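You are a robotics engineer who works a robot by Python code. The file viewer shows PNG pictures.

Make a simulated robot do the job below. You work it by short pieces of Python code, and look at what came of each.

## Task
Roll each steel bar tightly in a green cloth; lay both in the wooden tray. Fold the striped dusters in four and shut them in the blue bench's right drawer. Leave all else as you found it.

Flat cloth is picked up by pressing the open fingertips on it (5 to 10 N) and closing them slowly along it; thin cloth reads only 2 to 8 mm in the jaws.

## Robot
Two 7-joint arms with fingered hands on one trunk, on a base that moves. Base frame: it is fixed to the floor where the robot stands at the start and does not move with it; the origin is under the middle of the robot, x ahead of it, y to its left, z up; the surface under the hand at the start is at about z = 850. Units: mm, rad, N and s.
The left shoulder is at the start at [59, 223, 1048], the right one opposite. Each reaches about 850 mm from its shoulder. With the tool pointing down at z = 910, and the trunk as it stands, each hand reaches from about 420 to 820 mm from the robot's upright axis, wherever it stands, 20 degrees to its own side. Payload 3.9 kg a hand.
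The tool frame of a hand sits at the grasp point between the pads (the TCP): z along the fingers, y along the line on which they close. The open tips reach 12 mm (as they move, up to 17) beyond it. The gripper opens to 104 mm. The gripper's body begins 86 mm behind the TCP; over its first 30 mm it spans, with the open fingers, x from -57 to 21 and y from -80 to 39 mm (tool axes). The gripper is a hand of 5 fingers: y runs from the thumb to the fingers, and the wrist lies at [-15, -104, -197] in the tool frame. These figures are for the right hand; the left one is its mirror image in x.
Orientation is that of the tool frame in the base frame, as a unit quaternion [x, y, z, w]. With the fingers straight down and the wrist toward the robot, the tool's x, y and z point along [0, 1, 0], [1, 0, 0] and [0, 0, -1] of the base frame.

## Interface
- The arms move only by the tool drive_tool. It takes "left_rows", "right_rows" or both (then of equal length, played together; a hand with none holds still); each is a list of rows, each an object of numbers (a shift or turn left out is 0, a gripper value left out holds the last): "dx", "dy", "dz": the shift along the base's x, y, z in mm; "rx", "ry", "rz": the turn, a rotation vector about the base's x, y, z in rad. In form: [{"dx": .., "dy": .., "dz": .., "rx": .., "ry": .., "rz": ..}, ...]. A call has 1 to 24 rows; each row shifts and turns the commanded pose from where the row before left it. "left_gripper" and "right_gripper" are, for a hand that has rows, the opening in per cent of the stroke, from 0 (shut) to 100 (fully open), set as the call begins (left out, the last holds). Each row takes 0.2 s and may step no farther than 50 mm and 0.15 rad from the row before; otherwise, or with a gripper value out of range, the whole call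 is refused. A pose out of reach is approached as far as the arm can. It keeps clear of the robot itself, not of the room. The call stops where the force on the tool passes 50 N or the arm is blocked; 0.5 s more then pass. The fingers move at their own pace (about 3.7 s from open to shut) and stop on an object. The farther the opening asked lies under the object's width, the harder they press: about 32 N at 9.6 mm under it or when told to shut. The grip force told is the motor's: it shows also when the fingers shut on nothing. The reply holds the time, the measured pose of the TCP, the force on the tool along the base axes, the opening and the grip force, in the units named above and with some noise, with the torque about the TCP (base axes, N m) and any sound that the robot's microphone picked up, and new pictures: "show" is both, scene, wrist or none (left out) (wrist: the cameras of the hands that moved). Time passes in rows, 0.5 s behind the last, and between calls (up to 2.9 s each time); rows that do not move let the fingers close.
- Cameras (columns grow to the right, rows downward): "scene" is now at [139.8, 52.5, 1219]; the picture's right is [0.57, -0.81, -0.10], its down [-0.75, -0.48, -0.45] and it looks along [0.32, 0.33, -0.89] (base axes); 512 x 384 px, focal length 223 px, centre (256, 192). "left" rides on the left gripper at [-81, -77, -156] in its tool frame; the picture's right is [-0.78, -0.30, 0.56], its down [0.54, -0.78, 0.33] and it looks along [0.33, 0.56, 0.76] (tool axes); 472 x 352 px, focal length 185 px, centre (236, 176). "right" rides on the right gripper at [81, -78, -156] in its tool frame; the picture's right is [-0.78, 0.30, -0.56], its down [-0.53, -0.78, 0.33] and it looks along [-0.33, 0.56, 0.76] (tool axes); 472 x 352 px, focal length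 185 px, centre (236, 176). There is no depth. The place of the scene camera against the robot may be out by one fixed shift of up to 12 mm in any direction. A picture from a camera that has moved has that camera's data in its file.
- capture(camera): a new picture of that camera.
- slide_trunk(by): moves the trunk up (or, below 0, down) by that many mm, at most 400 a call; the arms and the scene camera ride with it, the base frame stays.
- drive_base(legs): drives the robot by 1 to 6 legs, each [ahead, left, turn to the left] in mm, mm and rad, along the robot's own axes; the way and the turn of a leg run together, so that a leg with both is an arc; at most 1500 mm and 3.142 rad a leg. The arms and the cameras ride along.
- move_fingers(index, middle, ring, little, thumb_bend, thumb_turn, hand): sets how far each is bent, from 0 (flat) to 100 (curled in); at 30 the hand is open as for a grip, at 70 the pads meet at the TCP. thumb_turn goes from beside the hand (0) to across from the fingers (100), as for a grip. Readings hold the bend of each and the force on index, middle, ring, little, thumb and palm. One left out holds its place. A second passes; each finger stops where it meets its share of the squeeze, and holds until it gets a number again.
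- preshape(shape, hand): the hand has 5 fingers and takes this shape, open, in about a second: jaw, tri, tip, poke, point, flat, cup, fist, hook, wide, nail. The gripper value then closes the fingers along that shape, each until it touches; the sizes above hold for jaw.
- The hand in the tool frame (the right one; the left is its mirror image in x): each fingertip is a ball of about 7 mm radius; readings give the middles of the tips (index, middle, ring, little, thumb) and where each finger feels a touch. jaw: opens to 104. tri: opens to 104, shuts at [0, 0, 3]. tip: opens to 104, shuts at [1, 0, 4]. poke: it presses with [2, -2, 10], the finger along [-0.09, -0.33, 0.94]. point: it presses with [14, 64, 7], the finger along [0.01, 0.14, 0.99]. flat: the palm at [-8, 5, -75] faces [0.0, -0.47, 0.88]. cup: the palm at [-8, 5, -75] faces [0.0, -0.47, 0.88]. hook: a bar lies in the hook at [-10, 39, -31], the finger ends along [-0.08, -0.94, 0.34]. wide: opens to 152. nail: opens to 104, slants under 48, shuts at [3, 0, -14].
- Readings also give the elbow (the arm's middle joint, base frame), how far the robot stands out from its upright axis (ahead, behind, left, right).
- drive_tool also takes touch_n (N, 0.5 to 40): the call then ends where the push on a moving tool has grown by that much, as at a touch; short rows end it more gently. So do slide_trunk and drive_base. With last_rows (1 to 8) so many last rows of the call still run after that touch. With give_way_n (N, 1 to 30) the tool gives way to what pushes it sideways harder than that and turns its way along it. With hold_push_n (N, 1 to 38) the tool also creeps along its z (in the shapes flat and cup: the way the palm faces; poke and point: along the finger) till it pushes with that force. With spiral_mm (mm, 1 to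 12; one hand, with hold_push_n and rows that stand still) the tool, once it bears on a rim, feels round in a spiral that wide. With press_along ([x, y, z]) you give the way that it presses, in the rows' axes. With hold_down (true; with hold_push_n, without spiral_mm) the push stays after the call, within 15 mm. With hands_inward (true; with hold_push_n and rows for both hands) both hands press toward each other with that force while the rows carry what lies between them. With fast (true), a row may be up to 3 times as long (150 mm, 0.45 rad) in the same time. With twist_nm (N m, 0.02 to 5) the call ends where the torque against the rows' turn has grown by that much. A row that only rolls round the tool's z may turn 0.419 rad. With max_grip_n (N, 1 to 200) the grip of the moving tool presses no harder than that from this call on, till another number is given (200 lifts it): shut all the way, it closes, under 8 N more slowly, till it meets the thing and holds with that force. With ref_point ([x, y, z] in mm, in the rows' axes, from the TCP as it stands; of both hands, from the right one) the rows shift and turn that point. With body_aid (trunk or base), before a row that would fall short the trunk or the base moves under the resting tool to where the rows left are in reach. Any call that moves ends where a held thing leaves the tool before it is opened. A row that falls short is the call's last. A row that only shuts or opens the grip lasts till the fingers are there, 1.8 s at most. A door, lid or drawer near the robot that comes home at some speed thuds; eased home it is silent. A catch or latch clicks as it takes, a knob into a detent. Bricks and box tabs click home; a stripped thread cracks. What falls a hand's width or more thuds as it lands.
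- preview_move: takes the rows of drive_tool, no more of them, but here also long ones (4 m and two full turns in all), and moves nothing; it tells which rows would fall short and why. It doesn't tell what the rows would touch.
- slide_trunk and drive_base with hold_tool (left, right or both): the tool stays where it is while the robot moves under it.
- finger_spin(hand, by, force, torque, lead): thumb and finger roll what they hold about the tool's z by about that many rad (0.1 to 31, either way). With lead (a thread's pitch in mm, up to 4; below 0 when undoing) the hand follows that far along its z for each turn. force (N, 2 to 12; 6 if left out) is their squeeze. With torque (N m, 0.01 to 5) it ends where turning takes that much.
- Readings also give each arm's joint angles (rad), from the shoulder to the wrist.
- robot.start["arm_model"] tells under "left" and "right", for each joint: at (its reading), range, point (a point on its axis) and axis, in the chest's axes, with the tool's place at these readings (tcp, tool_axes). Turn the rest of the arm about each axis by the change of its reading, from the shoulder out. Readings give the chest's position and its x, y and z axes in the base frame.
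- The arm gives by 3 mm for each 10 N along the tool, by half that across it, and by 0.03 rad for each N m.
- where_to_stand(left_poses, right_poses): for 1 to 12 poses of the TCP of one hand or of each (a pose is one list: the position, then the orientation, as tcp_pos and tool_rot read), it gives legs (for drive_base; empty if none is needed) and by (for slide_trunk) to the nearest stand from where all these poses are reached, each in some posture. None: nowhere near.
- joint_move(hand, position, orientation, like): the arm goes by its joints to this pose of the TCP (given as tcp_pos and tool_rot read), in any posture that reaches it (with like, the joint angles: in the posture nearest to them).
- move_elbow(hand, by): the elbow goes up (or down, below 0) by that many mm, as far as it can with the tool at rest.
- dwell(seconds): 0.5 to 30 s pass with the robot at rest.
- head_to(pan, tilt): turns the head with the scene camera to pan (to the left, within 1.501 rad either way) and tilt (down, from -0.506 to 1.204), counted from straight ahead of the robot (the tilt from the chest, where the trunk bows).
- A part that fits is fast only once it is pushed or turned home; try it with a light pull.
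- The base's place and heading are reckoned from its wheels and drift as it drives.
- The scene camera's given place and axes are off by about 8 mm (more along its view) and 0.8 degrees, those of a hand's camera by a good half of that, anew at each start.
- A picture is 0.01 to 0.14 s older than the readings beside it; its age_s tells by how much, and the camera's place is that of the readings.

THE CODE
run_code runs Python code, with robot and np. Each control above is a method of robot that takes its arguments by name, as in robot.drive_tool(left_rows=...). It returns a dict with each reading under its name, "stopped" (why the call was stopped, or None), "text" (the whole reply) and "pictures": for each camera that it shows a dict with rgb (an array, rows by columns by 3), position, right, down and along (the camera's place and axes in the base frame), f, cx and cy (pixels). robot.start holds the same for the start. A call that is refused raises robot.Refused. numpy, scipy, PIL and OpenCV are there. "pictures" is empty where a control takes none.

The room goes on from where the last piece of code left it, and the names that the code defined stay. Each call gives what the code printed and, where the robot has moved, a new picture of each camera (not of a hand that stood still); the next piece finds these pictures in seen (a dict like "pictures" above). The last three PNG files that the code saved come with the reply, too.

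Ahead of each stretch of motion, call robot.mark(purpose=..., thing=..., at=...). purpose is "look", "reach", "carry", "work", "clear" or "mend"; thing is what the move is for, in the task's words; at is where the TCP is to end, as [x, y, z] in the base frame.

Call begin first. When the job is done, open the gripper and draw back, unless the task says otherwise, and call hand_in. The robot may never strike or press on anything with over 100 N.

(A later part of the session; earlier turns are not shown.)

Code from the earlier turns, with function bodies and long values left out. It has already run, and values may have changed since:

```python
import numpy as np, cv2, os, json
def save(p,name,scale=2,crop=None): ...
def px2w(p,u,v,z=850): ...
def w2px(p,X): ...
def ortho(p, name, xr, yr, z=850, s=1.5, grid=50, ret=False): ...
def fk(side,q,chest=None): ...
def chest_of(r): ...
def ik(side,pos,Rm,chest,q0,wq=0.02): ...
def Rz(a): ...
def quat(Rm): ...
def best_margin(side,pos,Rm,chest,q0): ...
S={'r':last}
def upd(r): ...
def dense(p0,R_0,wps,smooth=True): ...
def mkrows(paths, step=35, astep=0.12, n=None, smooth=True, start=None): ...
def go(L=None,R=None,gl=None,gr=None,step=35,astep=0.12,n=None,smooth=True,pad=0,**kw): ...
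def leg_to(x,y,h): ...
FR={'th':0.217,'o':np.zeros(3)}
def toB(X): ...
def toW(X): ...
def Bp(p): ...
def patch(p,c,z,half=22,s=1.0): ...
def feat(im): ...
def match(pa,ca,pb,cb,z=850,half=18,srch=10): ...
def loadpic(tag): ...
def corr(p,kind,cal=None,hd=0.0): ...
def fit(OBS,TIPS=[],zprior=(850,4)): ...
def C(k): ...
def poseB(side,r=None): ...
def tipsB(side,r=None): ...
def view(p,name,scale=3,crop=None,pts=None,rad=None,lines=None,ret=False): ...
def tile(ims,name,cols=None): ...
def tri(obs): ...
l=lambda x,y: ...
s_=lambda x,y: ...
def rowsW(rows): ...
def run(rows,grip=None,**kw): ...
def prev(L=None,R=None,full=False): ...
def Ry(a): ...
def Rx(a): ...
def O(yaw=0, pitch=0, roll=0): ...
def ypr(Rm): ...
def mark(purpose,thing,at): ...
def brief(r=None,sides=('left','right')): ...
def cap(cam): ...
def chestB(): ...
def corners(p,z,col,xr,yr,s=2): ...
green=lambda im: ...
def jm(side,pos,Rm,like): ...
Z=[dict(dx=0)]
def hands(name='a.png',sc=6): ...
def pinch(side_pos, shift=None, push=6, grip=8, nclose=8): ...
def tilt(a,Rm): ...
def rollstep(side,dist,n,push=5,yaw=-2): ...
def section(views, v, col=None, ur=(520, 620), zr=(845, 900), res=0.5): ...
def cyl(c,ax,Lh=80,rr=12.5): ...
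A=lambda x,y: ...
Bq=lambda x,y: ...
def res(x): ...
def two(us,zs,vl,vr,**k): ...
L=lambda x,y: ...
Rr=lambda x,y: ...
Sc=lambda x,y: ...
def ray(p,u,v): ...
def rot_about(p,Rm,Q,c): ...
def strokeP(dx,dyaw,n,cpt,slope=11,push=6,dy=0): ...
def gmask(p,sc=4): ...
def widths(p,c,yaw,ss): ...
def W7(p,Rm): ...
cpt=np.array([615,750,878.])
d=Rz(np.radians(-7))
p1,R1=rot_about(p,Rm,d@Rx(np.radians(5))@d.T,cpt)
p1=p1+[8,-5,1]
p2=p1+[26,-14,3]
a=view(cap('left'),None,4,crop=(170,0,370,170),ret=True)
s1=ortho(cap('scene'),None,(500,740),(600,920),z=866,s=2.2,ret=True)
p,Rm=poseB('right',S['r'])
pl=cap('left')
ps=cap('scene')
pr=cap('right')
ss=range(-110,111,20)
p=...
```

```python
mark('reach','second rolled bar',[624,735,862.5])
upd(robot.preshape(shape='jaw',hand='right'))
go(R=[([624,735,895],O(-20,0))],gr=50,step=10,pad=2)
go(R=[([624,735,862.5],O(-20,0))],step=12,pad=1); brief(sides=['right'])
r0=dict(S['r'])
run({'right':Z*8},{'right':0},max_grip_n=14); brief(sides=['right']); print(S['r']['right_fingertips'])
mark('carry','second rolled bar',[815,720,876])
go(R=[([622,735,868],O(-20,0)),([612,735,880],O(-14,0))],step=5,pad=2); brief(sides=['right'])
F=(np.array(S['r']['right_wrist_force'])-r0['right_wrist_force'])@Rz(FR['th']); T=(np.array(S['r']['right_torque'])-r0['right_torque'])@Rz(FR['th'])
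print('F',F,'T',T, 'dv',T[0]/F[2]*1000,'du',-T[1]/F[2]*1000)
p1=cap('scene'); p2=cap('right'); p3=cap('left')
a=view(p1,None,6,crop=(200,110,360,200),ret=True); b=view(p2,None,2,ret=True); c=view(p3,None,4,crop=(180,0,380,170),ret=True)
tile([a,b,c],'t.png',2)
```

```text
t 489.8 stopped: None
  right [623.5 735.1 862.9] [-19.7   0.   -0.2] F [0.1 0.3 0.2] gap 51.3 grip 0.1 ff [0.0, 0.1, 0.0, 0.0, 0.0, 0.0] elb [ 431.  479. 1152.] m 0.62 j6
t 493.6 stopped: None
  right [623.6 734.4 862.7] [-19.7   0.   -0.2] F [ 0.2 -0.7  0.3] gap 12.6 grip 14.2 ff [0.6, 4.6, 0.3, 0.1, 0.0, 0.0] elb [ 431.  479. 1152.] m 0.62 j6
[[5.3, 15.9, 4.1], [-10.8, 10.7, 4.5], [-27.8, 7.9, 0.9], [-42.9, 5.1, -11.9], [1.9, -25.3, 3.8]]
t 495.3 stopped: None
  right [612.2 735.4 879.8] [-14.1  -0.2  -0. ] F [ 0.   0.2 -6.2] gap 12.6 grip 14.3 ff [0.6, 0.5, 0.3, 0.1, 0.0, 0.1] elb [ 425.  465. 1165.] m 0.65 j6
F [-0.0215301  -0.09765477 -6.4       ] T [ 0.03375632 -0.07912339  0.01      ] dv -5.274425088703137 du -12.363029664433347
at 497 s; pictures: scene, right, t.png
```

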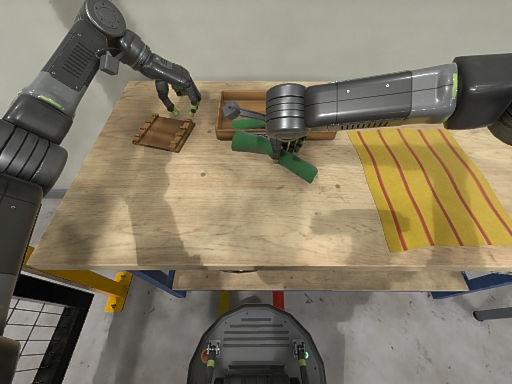

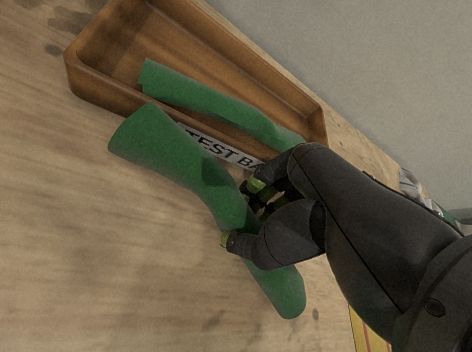

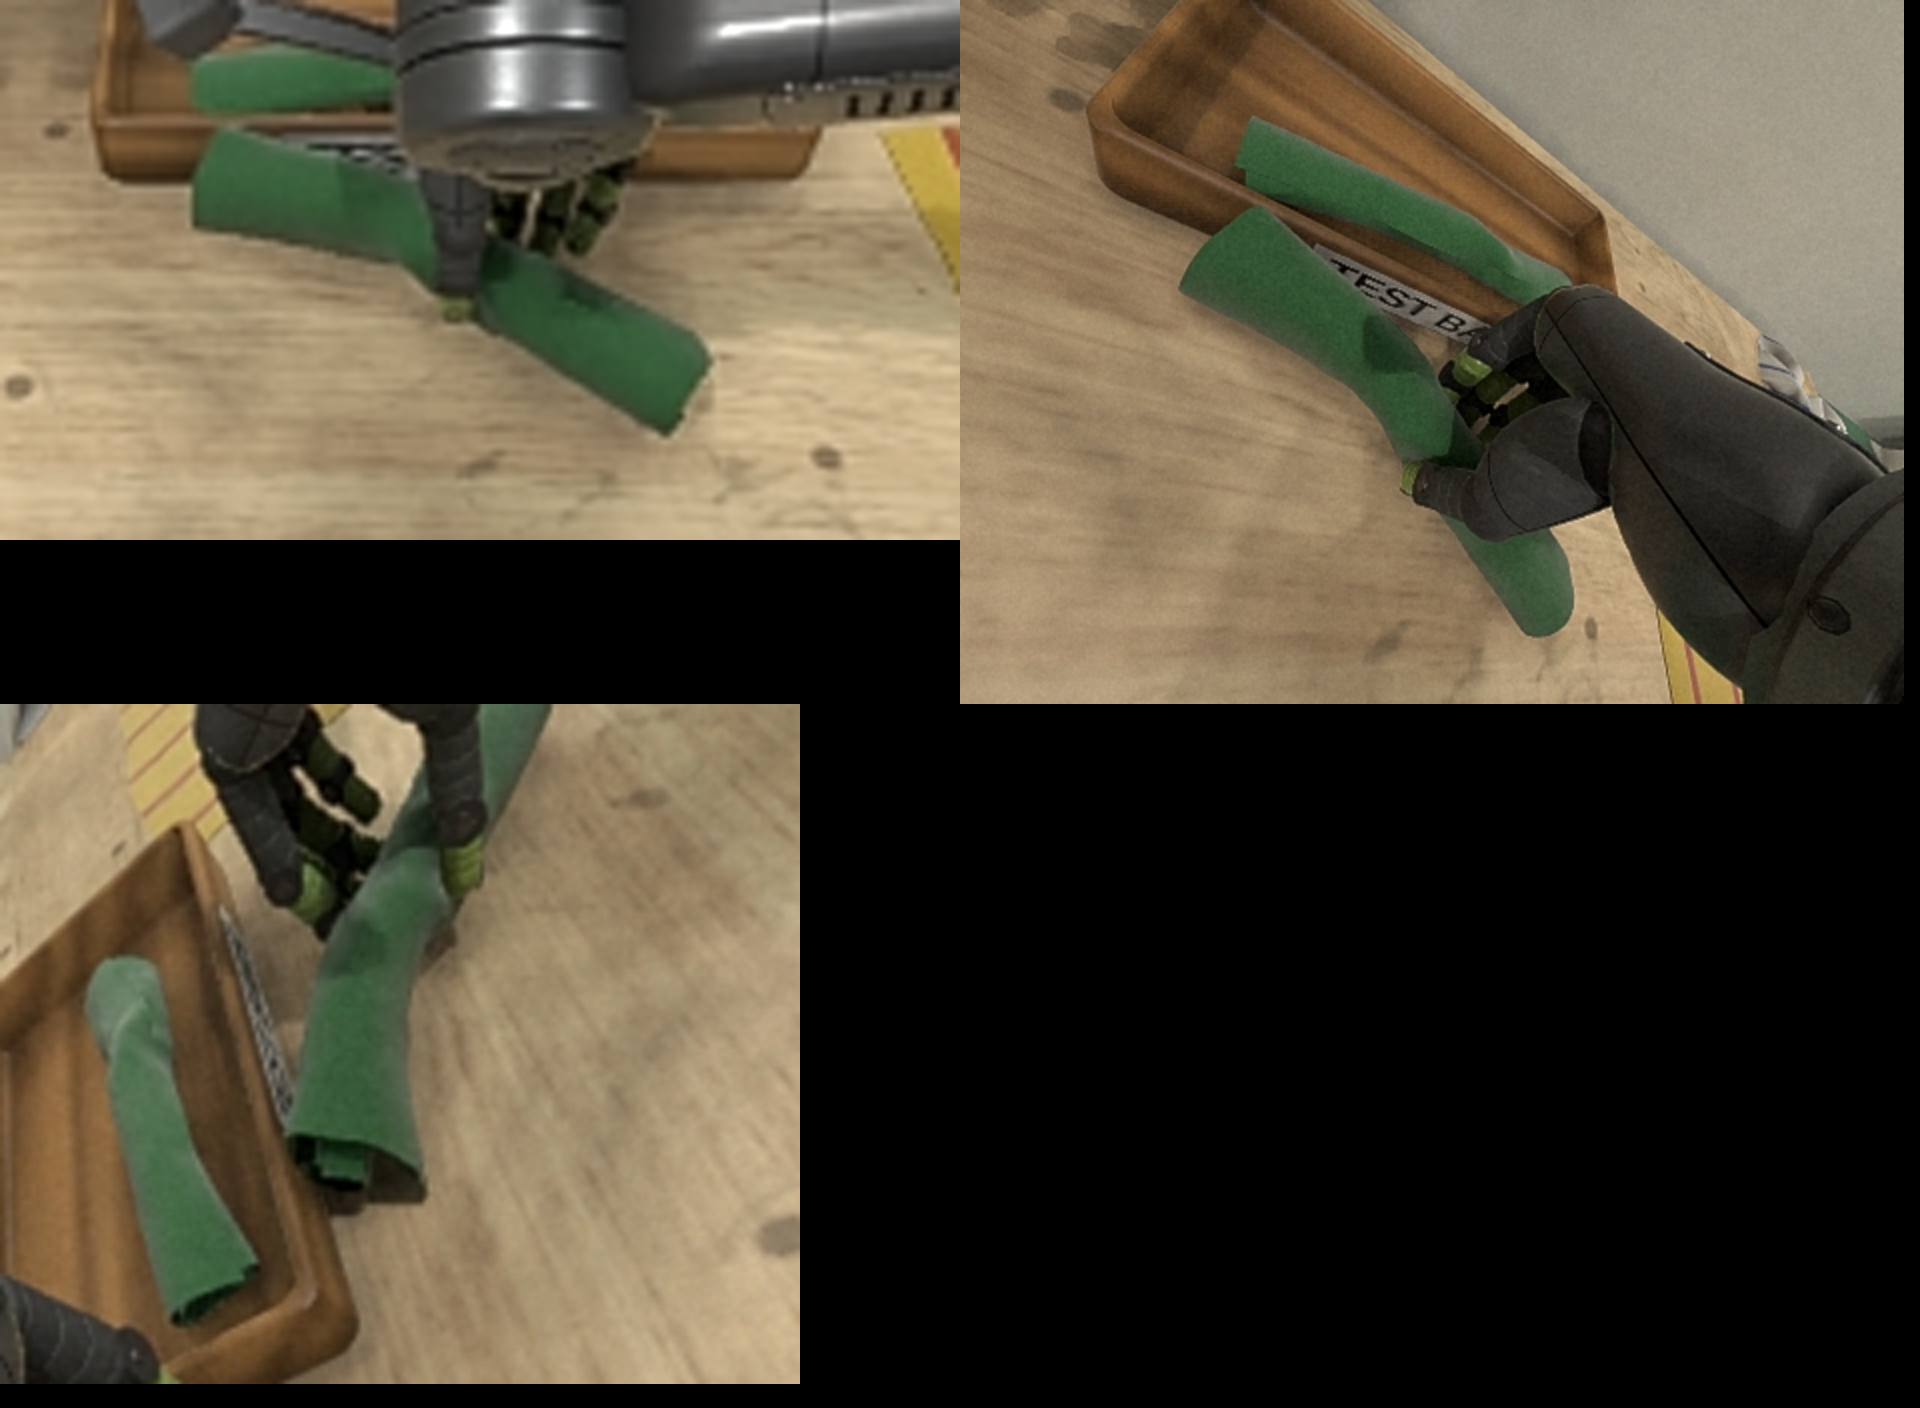

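```python
path=[([612,735,925],O(-4,0)),([700,732,945],O(10,4)),([800,728,940],O(14,10)),([828,727,908],O(14,12))]
prev(R=path+[([816,727,876],O(14,12))])
go(R=path,step=22); brief(sides=['right']); print(S['r']['right_fingertips'])
p1=cap('scene'); p2=cap('right'); p3=cap('left')
a=view(p1,None,6,crop=(200,60,360,150),ret=True); b=view(p2,None,2,ret=True); c=view(p3,None,4,crop=(130,0,330,190),ret=True)
tile([a,b,c],'t.png',2)
```

```text
PREV: every row is in reach
t 503.9 stopped: None
  right [828.4 726.3 907.8] [14.2 11.5 -0.1] F [ 0.1  0.2 -6.2] gap 12.2 grip 14.4 ff [0.9, 0.6, 0.4, 0.0, 0.1, 0.0] elb [ 441.  509. 1122.] m 0.65 j2
[[4.5, 14.8, 4.1], [-11.3, 11.1, 5.9], [-28.0, 5.7, 0.7], [-42.9, 5.1, -11.9], [4.0, -24.0, 3.7]]
at 504 s; pictures: scene, right, t.png
```

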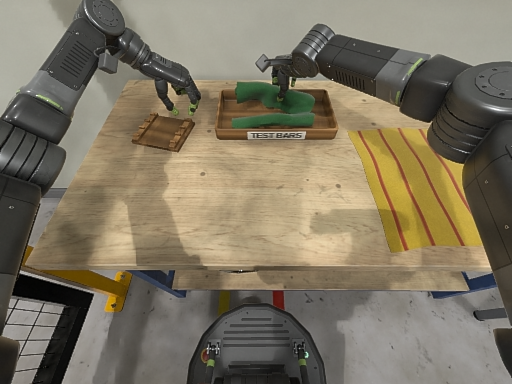

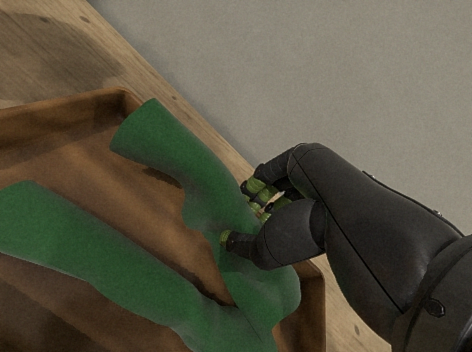

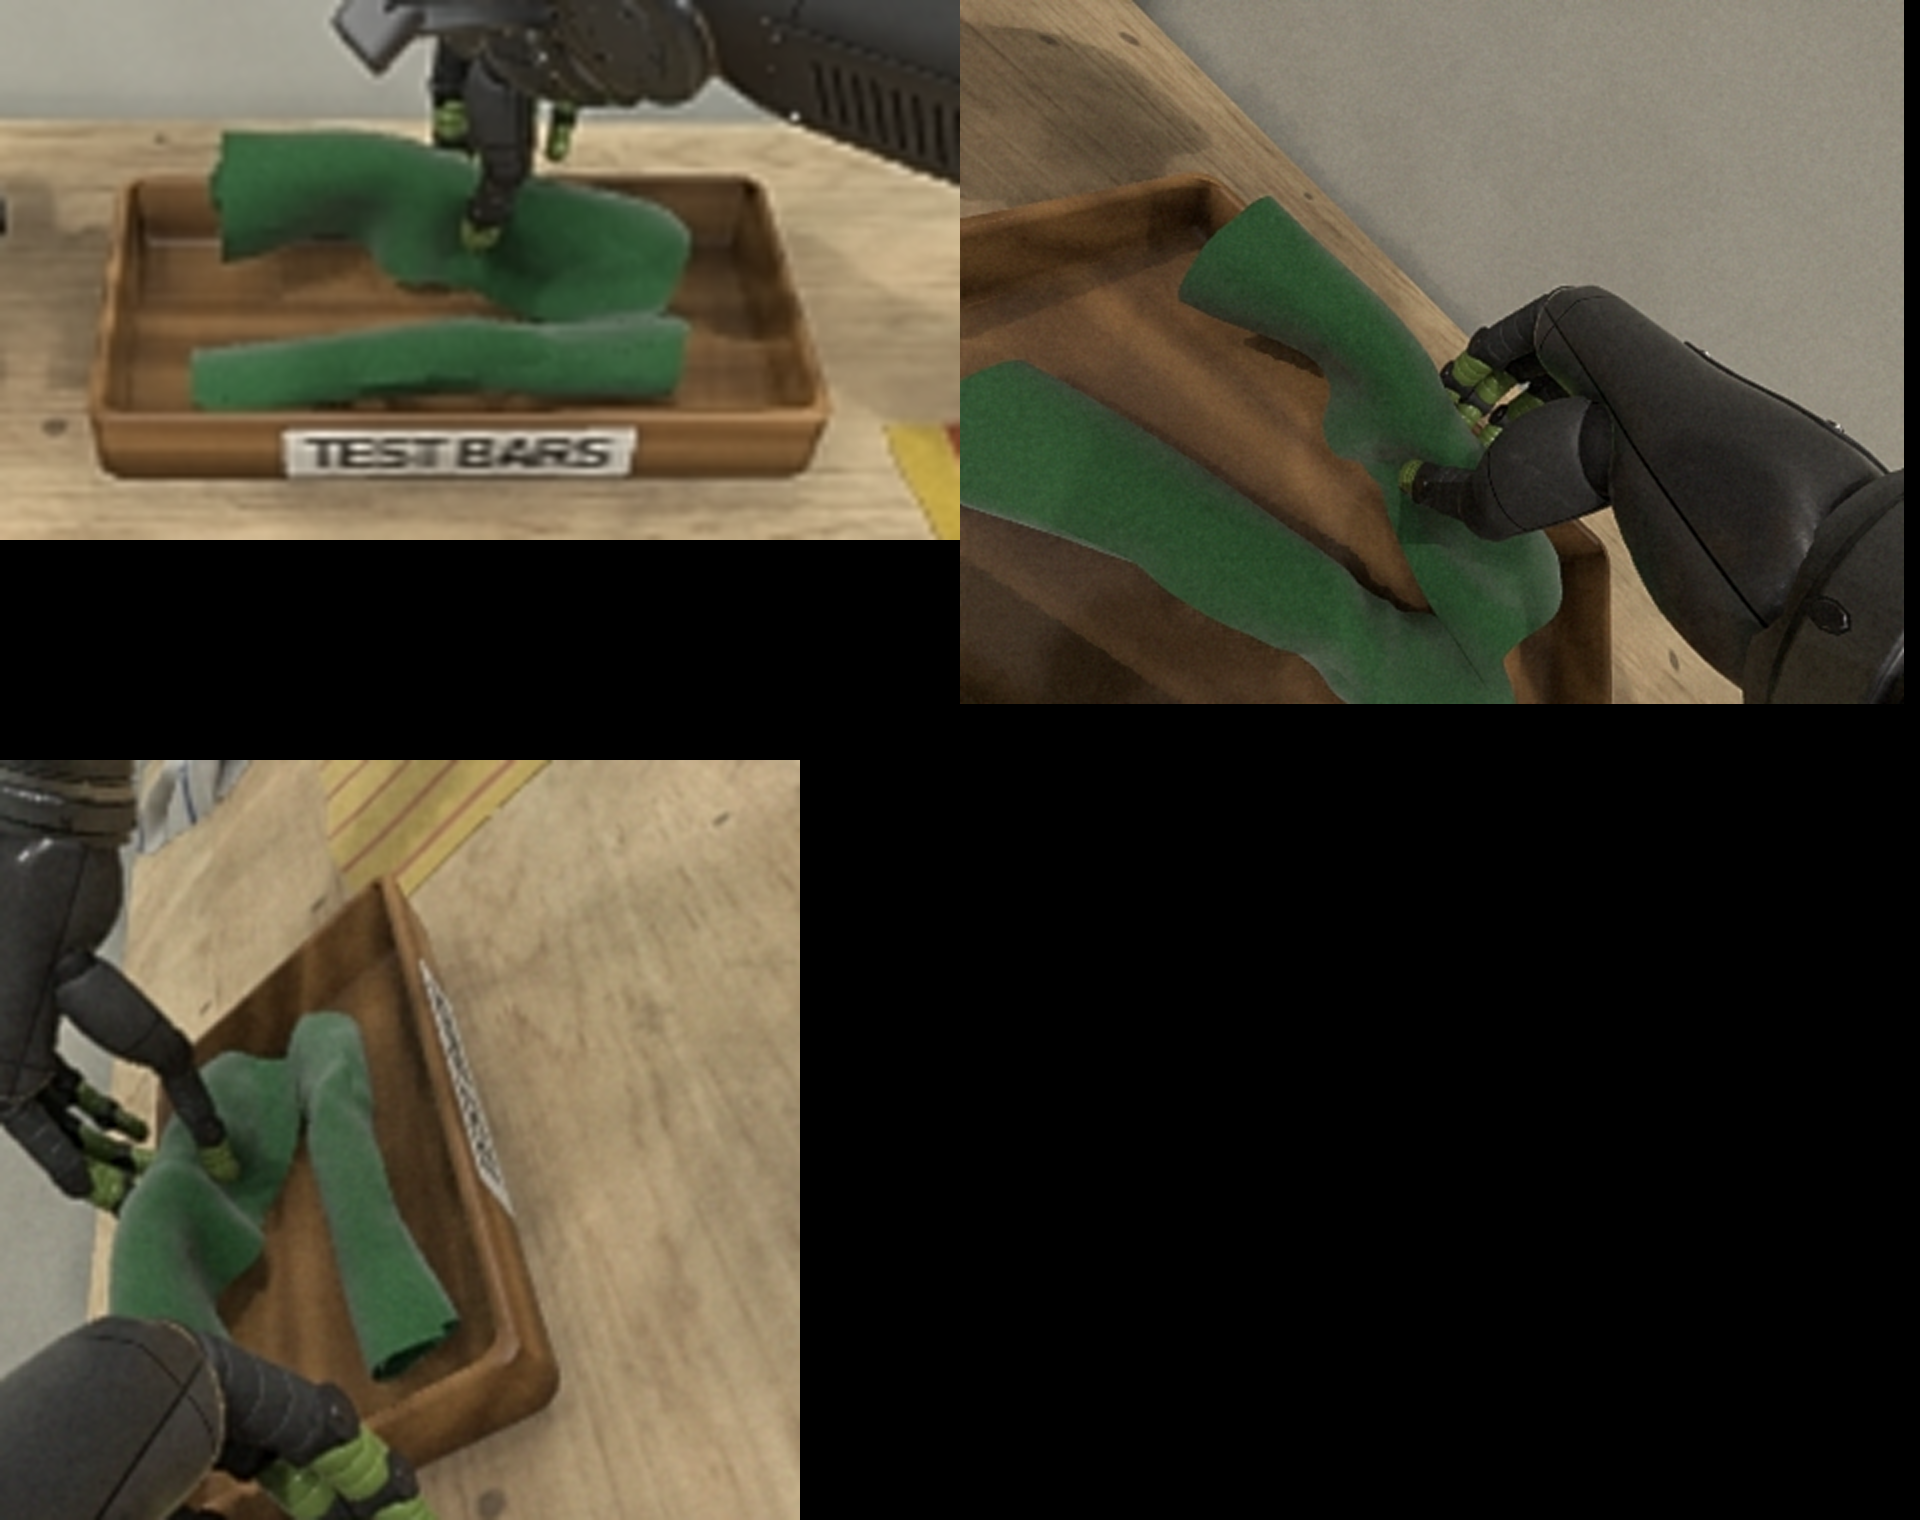

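```python
path=[([850,727,940],O(16,20)),([856,727,930],O(17,22))]
prev(R=path)
go(R=path,step=14); brief(sides=['right'])
p1=cap('scene'); p2=cap('right'); p3=cap('left')
a=view(p1,None,6,crop=(200,55,360,145),ret=True); b=view(p2,None,2,ret=True); c=view(p3,None,4,crop=(110,0,310,190),ret=True)
tile([a,b,c],'t.png',2)
```

```text
PREV: every row is in reach
t 506.3 stopped: None
  right [855.7 727.7 929.6] [16.6 22.3  0.4] F [ 0.2  0.3 -6.1] gap 12.2 grip 14.2 ff [0.9, 0.6, 0.4, 0.0, 0.1, 0.1] elb [ 439.  500. 1116.] m 0.68 j2
at 508 s; pictures: scene, right, t.png
```

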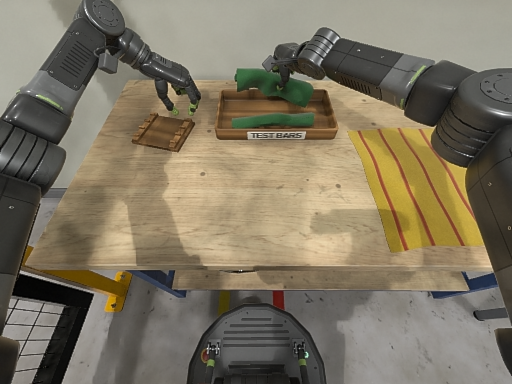

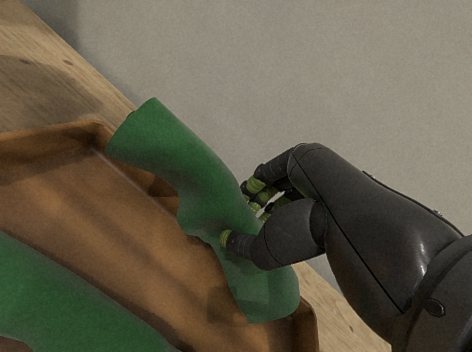

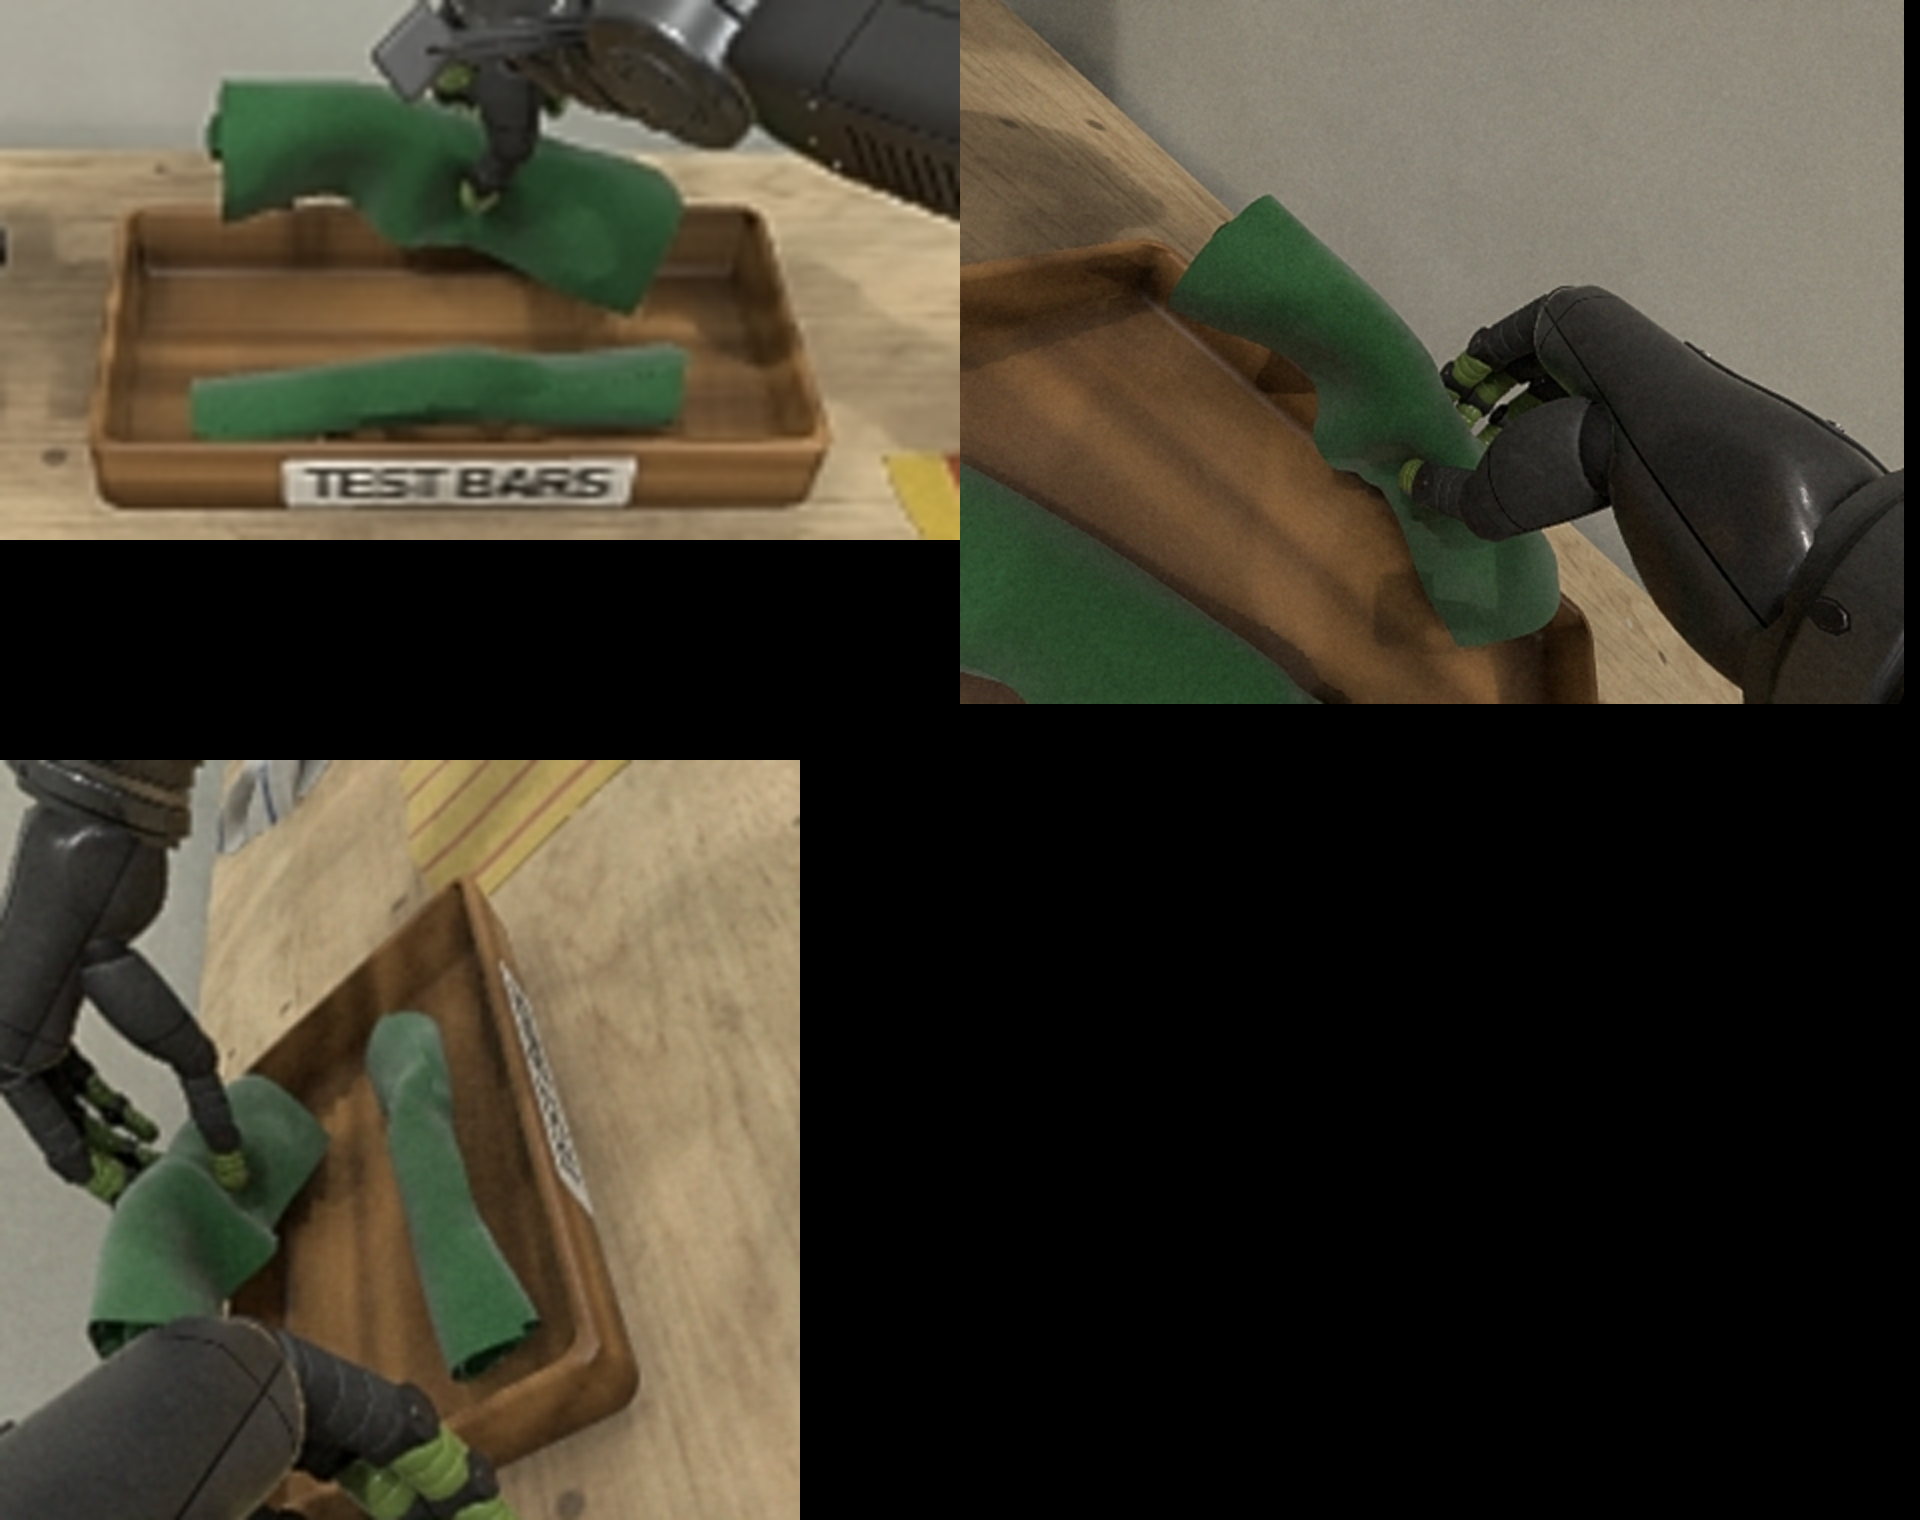

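```python
Sc=lambda x,y:(200+x/6,55+y/6); Rr=lambda x,y:((x-960)/2,y/2); L=lambda x,y:(110+x/4,(y-760)/4)
print('right corner',tri([(p1,Sc(630,315)),(p2,Rr(1460,645)),(p3,L(328,1135))]))
print('mid lip',tri([(p1,Sc(400,245)),(p2,Rr(1335,468)),(p3,L(277,1242))]))
print('left corner',tri([(p1,Sc(224,220)),(p2,Rr(1170,305))]))
print('left top',tri([(p1,Sc(223,80)),(p2,Rr(1270,196)),(p3,L(92,1325))]))
print('right top',tri([(p1,Sc(672,180)),(p3,L(262,1078))]))
print('tray far left rim',tri([(p1,Sc(135,207)),(p2,Rr(1150,243))]), px2w(p1,*Sc(750,207),886))
```

```text
right corner (array([822.62343023, 638.03956181, 859.73751826]), [array([ 0., -0.]), array([ 0.3, -1.9]), array([ 0.6, -0.3])])
mid lip (array([825.56678071, 757.80520394, 897.57184753]), [array([1.2, 0.2]), array([-2.2, -4.2]), array([ 0.4, -0.4])])
left corner (array([814.14788714, 848.37065672, 918.83064621]), [array([0.1, 0.1]), array([ 0. , -0.5])])
left top (array([842.74440851, 847.4857685 , 970.81636229]), [array([-0.2,  0.3]), array([ 1.3, -0.3]), array([ 0.1, -0.2])])
right top (array([835.71114159, 628.05262595, 914.72713041]), [array([-0.8,  3.9]), array([-4.8, -1.9])])
tray far left rim (array([851.07282388, 896.48759475, 900.95246237]), [array([0.3, 0.5]), array([ 0.4, -1.6])]) [878.52501595 571.87584878 886.        ]
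at 508 s; pictures: none, as the robot has not moved
```

```python
Q=Rx(np.radians(-8))
path=[([853,727,908],Q@O(17,22)),([838,727,893],Q@O(17,20)),([821,727,883],Q@O(16,14)),([810,727,878],Rx(np.radians(-5))@O(15,10))]
go(R=path,step=7,pad=2); brief(sides=['right']); print(tipsB('right').round(1).tolist())
p1=cap('scene'); p2=cap('right'); p3=cap('left')
a=view(p1,None,6,crop=(200,55,360,145),ret=True); b=view(p2,None,2,ret=True); c=view(p3,None,4,crop=(110,0,310,190),ret=True)
tile([a,b,c],'t.png',2)
```

```text
t 512.6 stopped: None
  right [809.4 727.4 878.5] [16.1  8.6 -5.2] F [ 0.2  0.2 -5.6] gap 12.2 grip 14.1 ff [1.1, 0.6, 0.5, 0.0, 0.0, 0.1] elb [ 441.  511. 1117.] m 0.64 j2
[[823.0, 735.6, 876.3], [823.9, 719.3, 875.4], [822.3, 702.0, 881.2], [823.5, 688.1, 894.8], [786.2, 724.5, 870.9]]
at 513 s; pictures: scene, right, t.png
```

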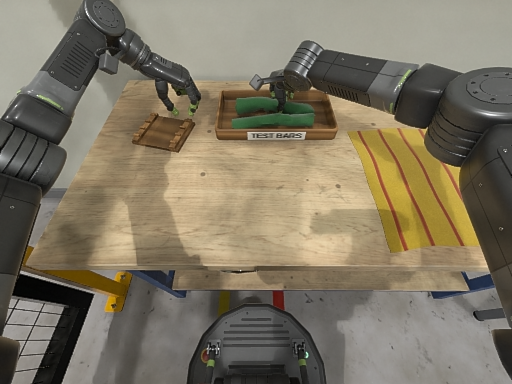

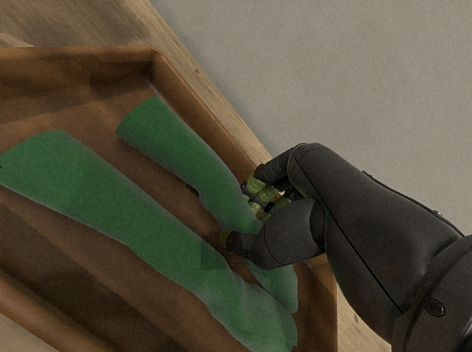

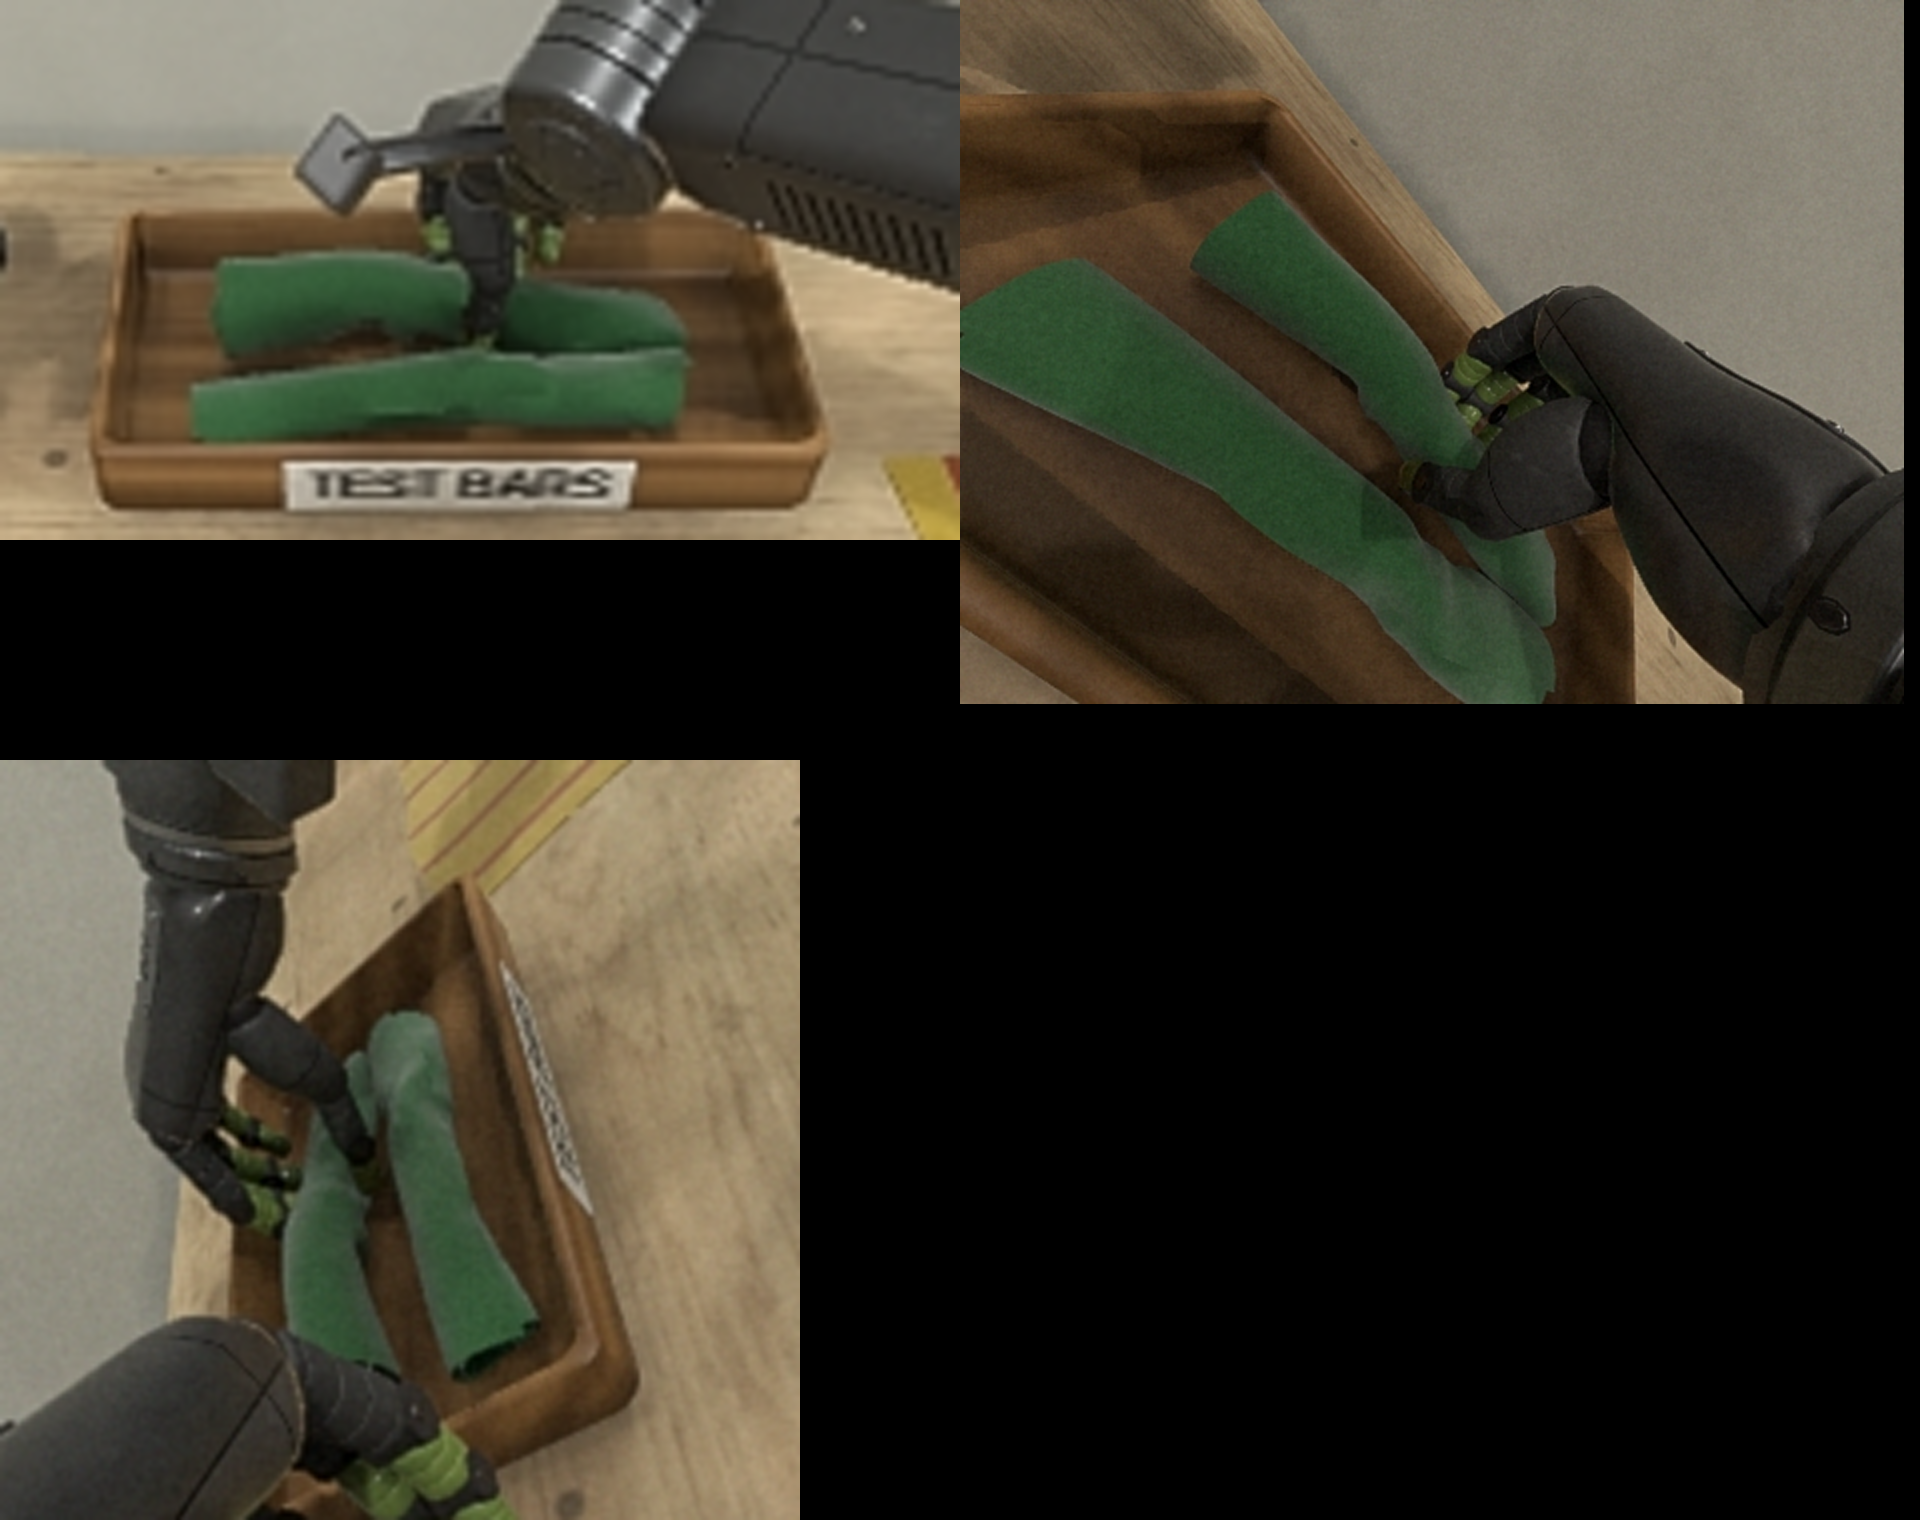

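```python
go(R=[([809,727,874],Rx(np.radians(-3))@O(16,4))],step=2,pad=2); brief(sides=['right']); print(tipsB('right').round(1).tolist())
for i in range(3):
    if S['r']['right_wrist_force'][2]>-1.5: break
    run({'right':[dict(dz=-2)]+Z*2}); brief(sides=['right'])
mark('clear','second rolled bar',[805,727,935])
run({'right':Z*5},{'right':42}); brief(sides=['right'])
p,Rm=poseB('right',S['r'])
go(R=[(p+[0,0,30],Rm),([770,690,950],O(14,8))],step=20); brief(sides=['right'])
p1=cap('scene'); p2=cap('right'); p3=cap('left')
a=view(p1,None,6,crop=(200,55,360,145),ret=True); b=view(p2,None,2,ret=True); c=view(p3,None,4,crop=(110,0,310,190),ret=True)
tile([a,b,c],'t.png',2)
```

```text
t 514.0 stopped: None
  right [809.2 726.6 874.2] [16.4  3.3 -2.6] F [-0.1  0.2 -5.5] gap 12.2 grip 13.9 ff [1.1, 0.6, 0.4, 0.1, 0.1, 0.0] elb [ 443.  525. 1109.] m 0.60 j2
[[822.4, 735.0, 870.8], [823.4, 718.7, 869.5], [822.6, 701.3, 875.1], [825.3, 687.2, 888.3], [785.4, 723.6, 869.0]]
t 514.9 stopped: None
  right [809.3 726.2 872. ] [16.2  3.3 -2.7] F [-0.1  0.2 -5.1] gap 12.2 grip 14.2 ff [1.0, 0.7, 0.4, 0.0, 0.1, 0.1] elb [ 443.  525. 1108.] m 0.60 j2
t 515.8 stopped: None
  right [809.  726.7 870.6] [16.4  3.3 -2.7] F [-0.1  0.1 -4.9] gap 12.2 grip 14.2 ff [1.1, 0.7, 0.6, 0.0, 0.1, 0.0] elb [ 443.  525. 1108.] m 0.60 j2
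t 516.5 stopped: None
  right [808.8 726.  868.4] [16.2  3.3 -2.7] F [ 0.   0.5 -4.5] gap 12.2 grip 13.8 ff [1.0, 0.7, 0.3, 0.0, 0.0, 0.1] elb [ 443.  525. 1106.] m 0.60 j2
t 518.5 stopped: None
  right [809.3 726.7 867.9] [16.2  3.3 -2.6] F [1.  0.2 0.3] gap 44.2 grip 0.0 ff [0.1, 0.1, 0.1, 0.1, 0.1, 0.0] elb [ 444.  527. 1105.] m 0.59 j2
t 521.0 stopped: None
  right [770.3 689.2 950.2] [14.   7.9 -0.1] F [0.1 0.1 0.2] gap 44.2 grip 0.0 ff [0.0, 0.0, 0.1, 0.1, 0.1, 0.0] elb [ 418.  442. 1157.] m 0.78 j3
at 521 s; pictures: scene, right, t.png
```

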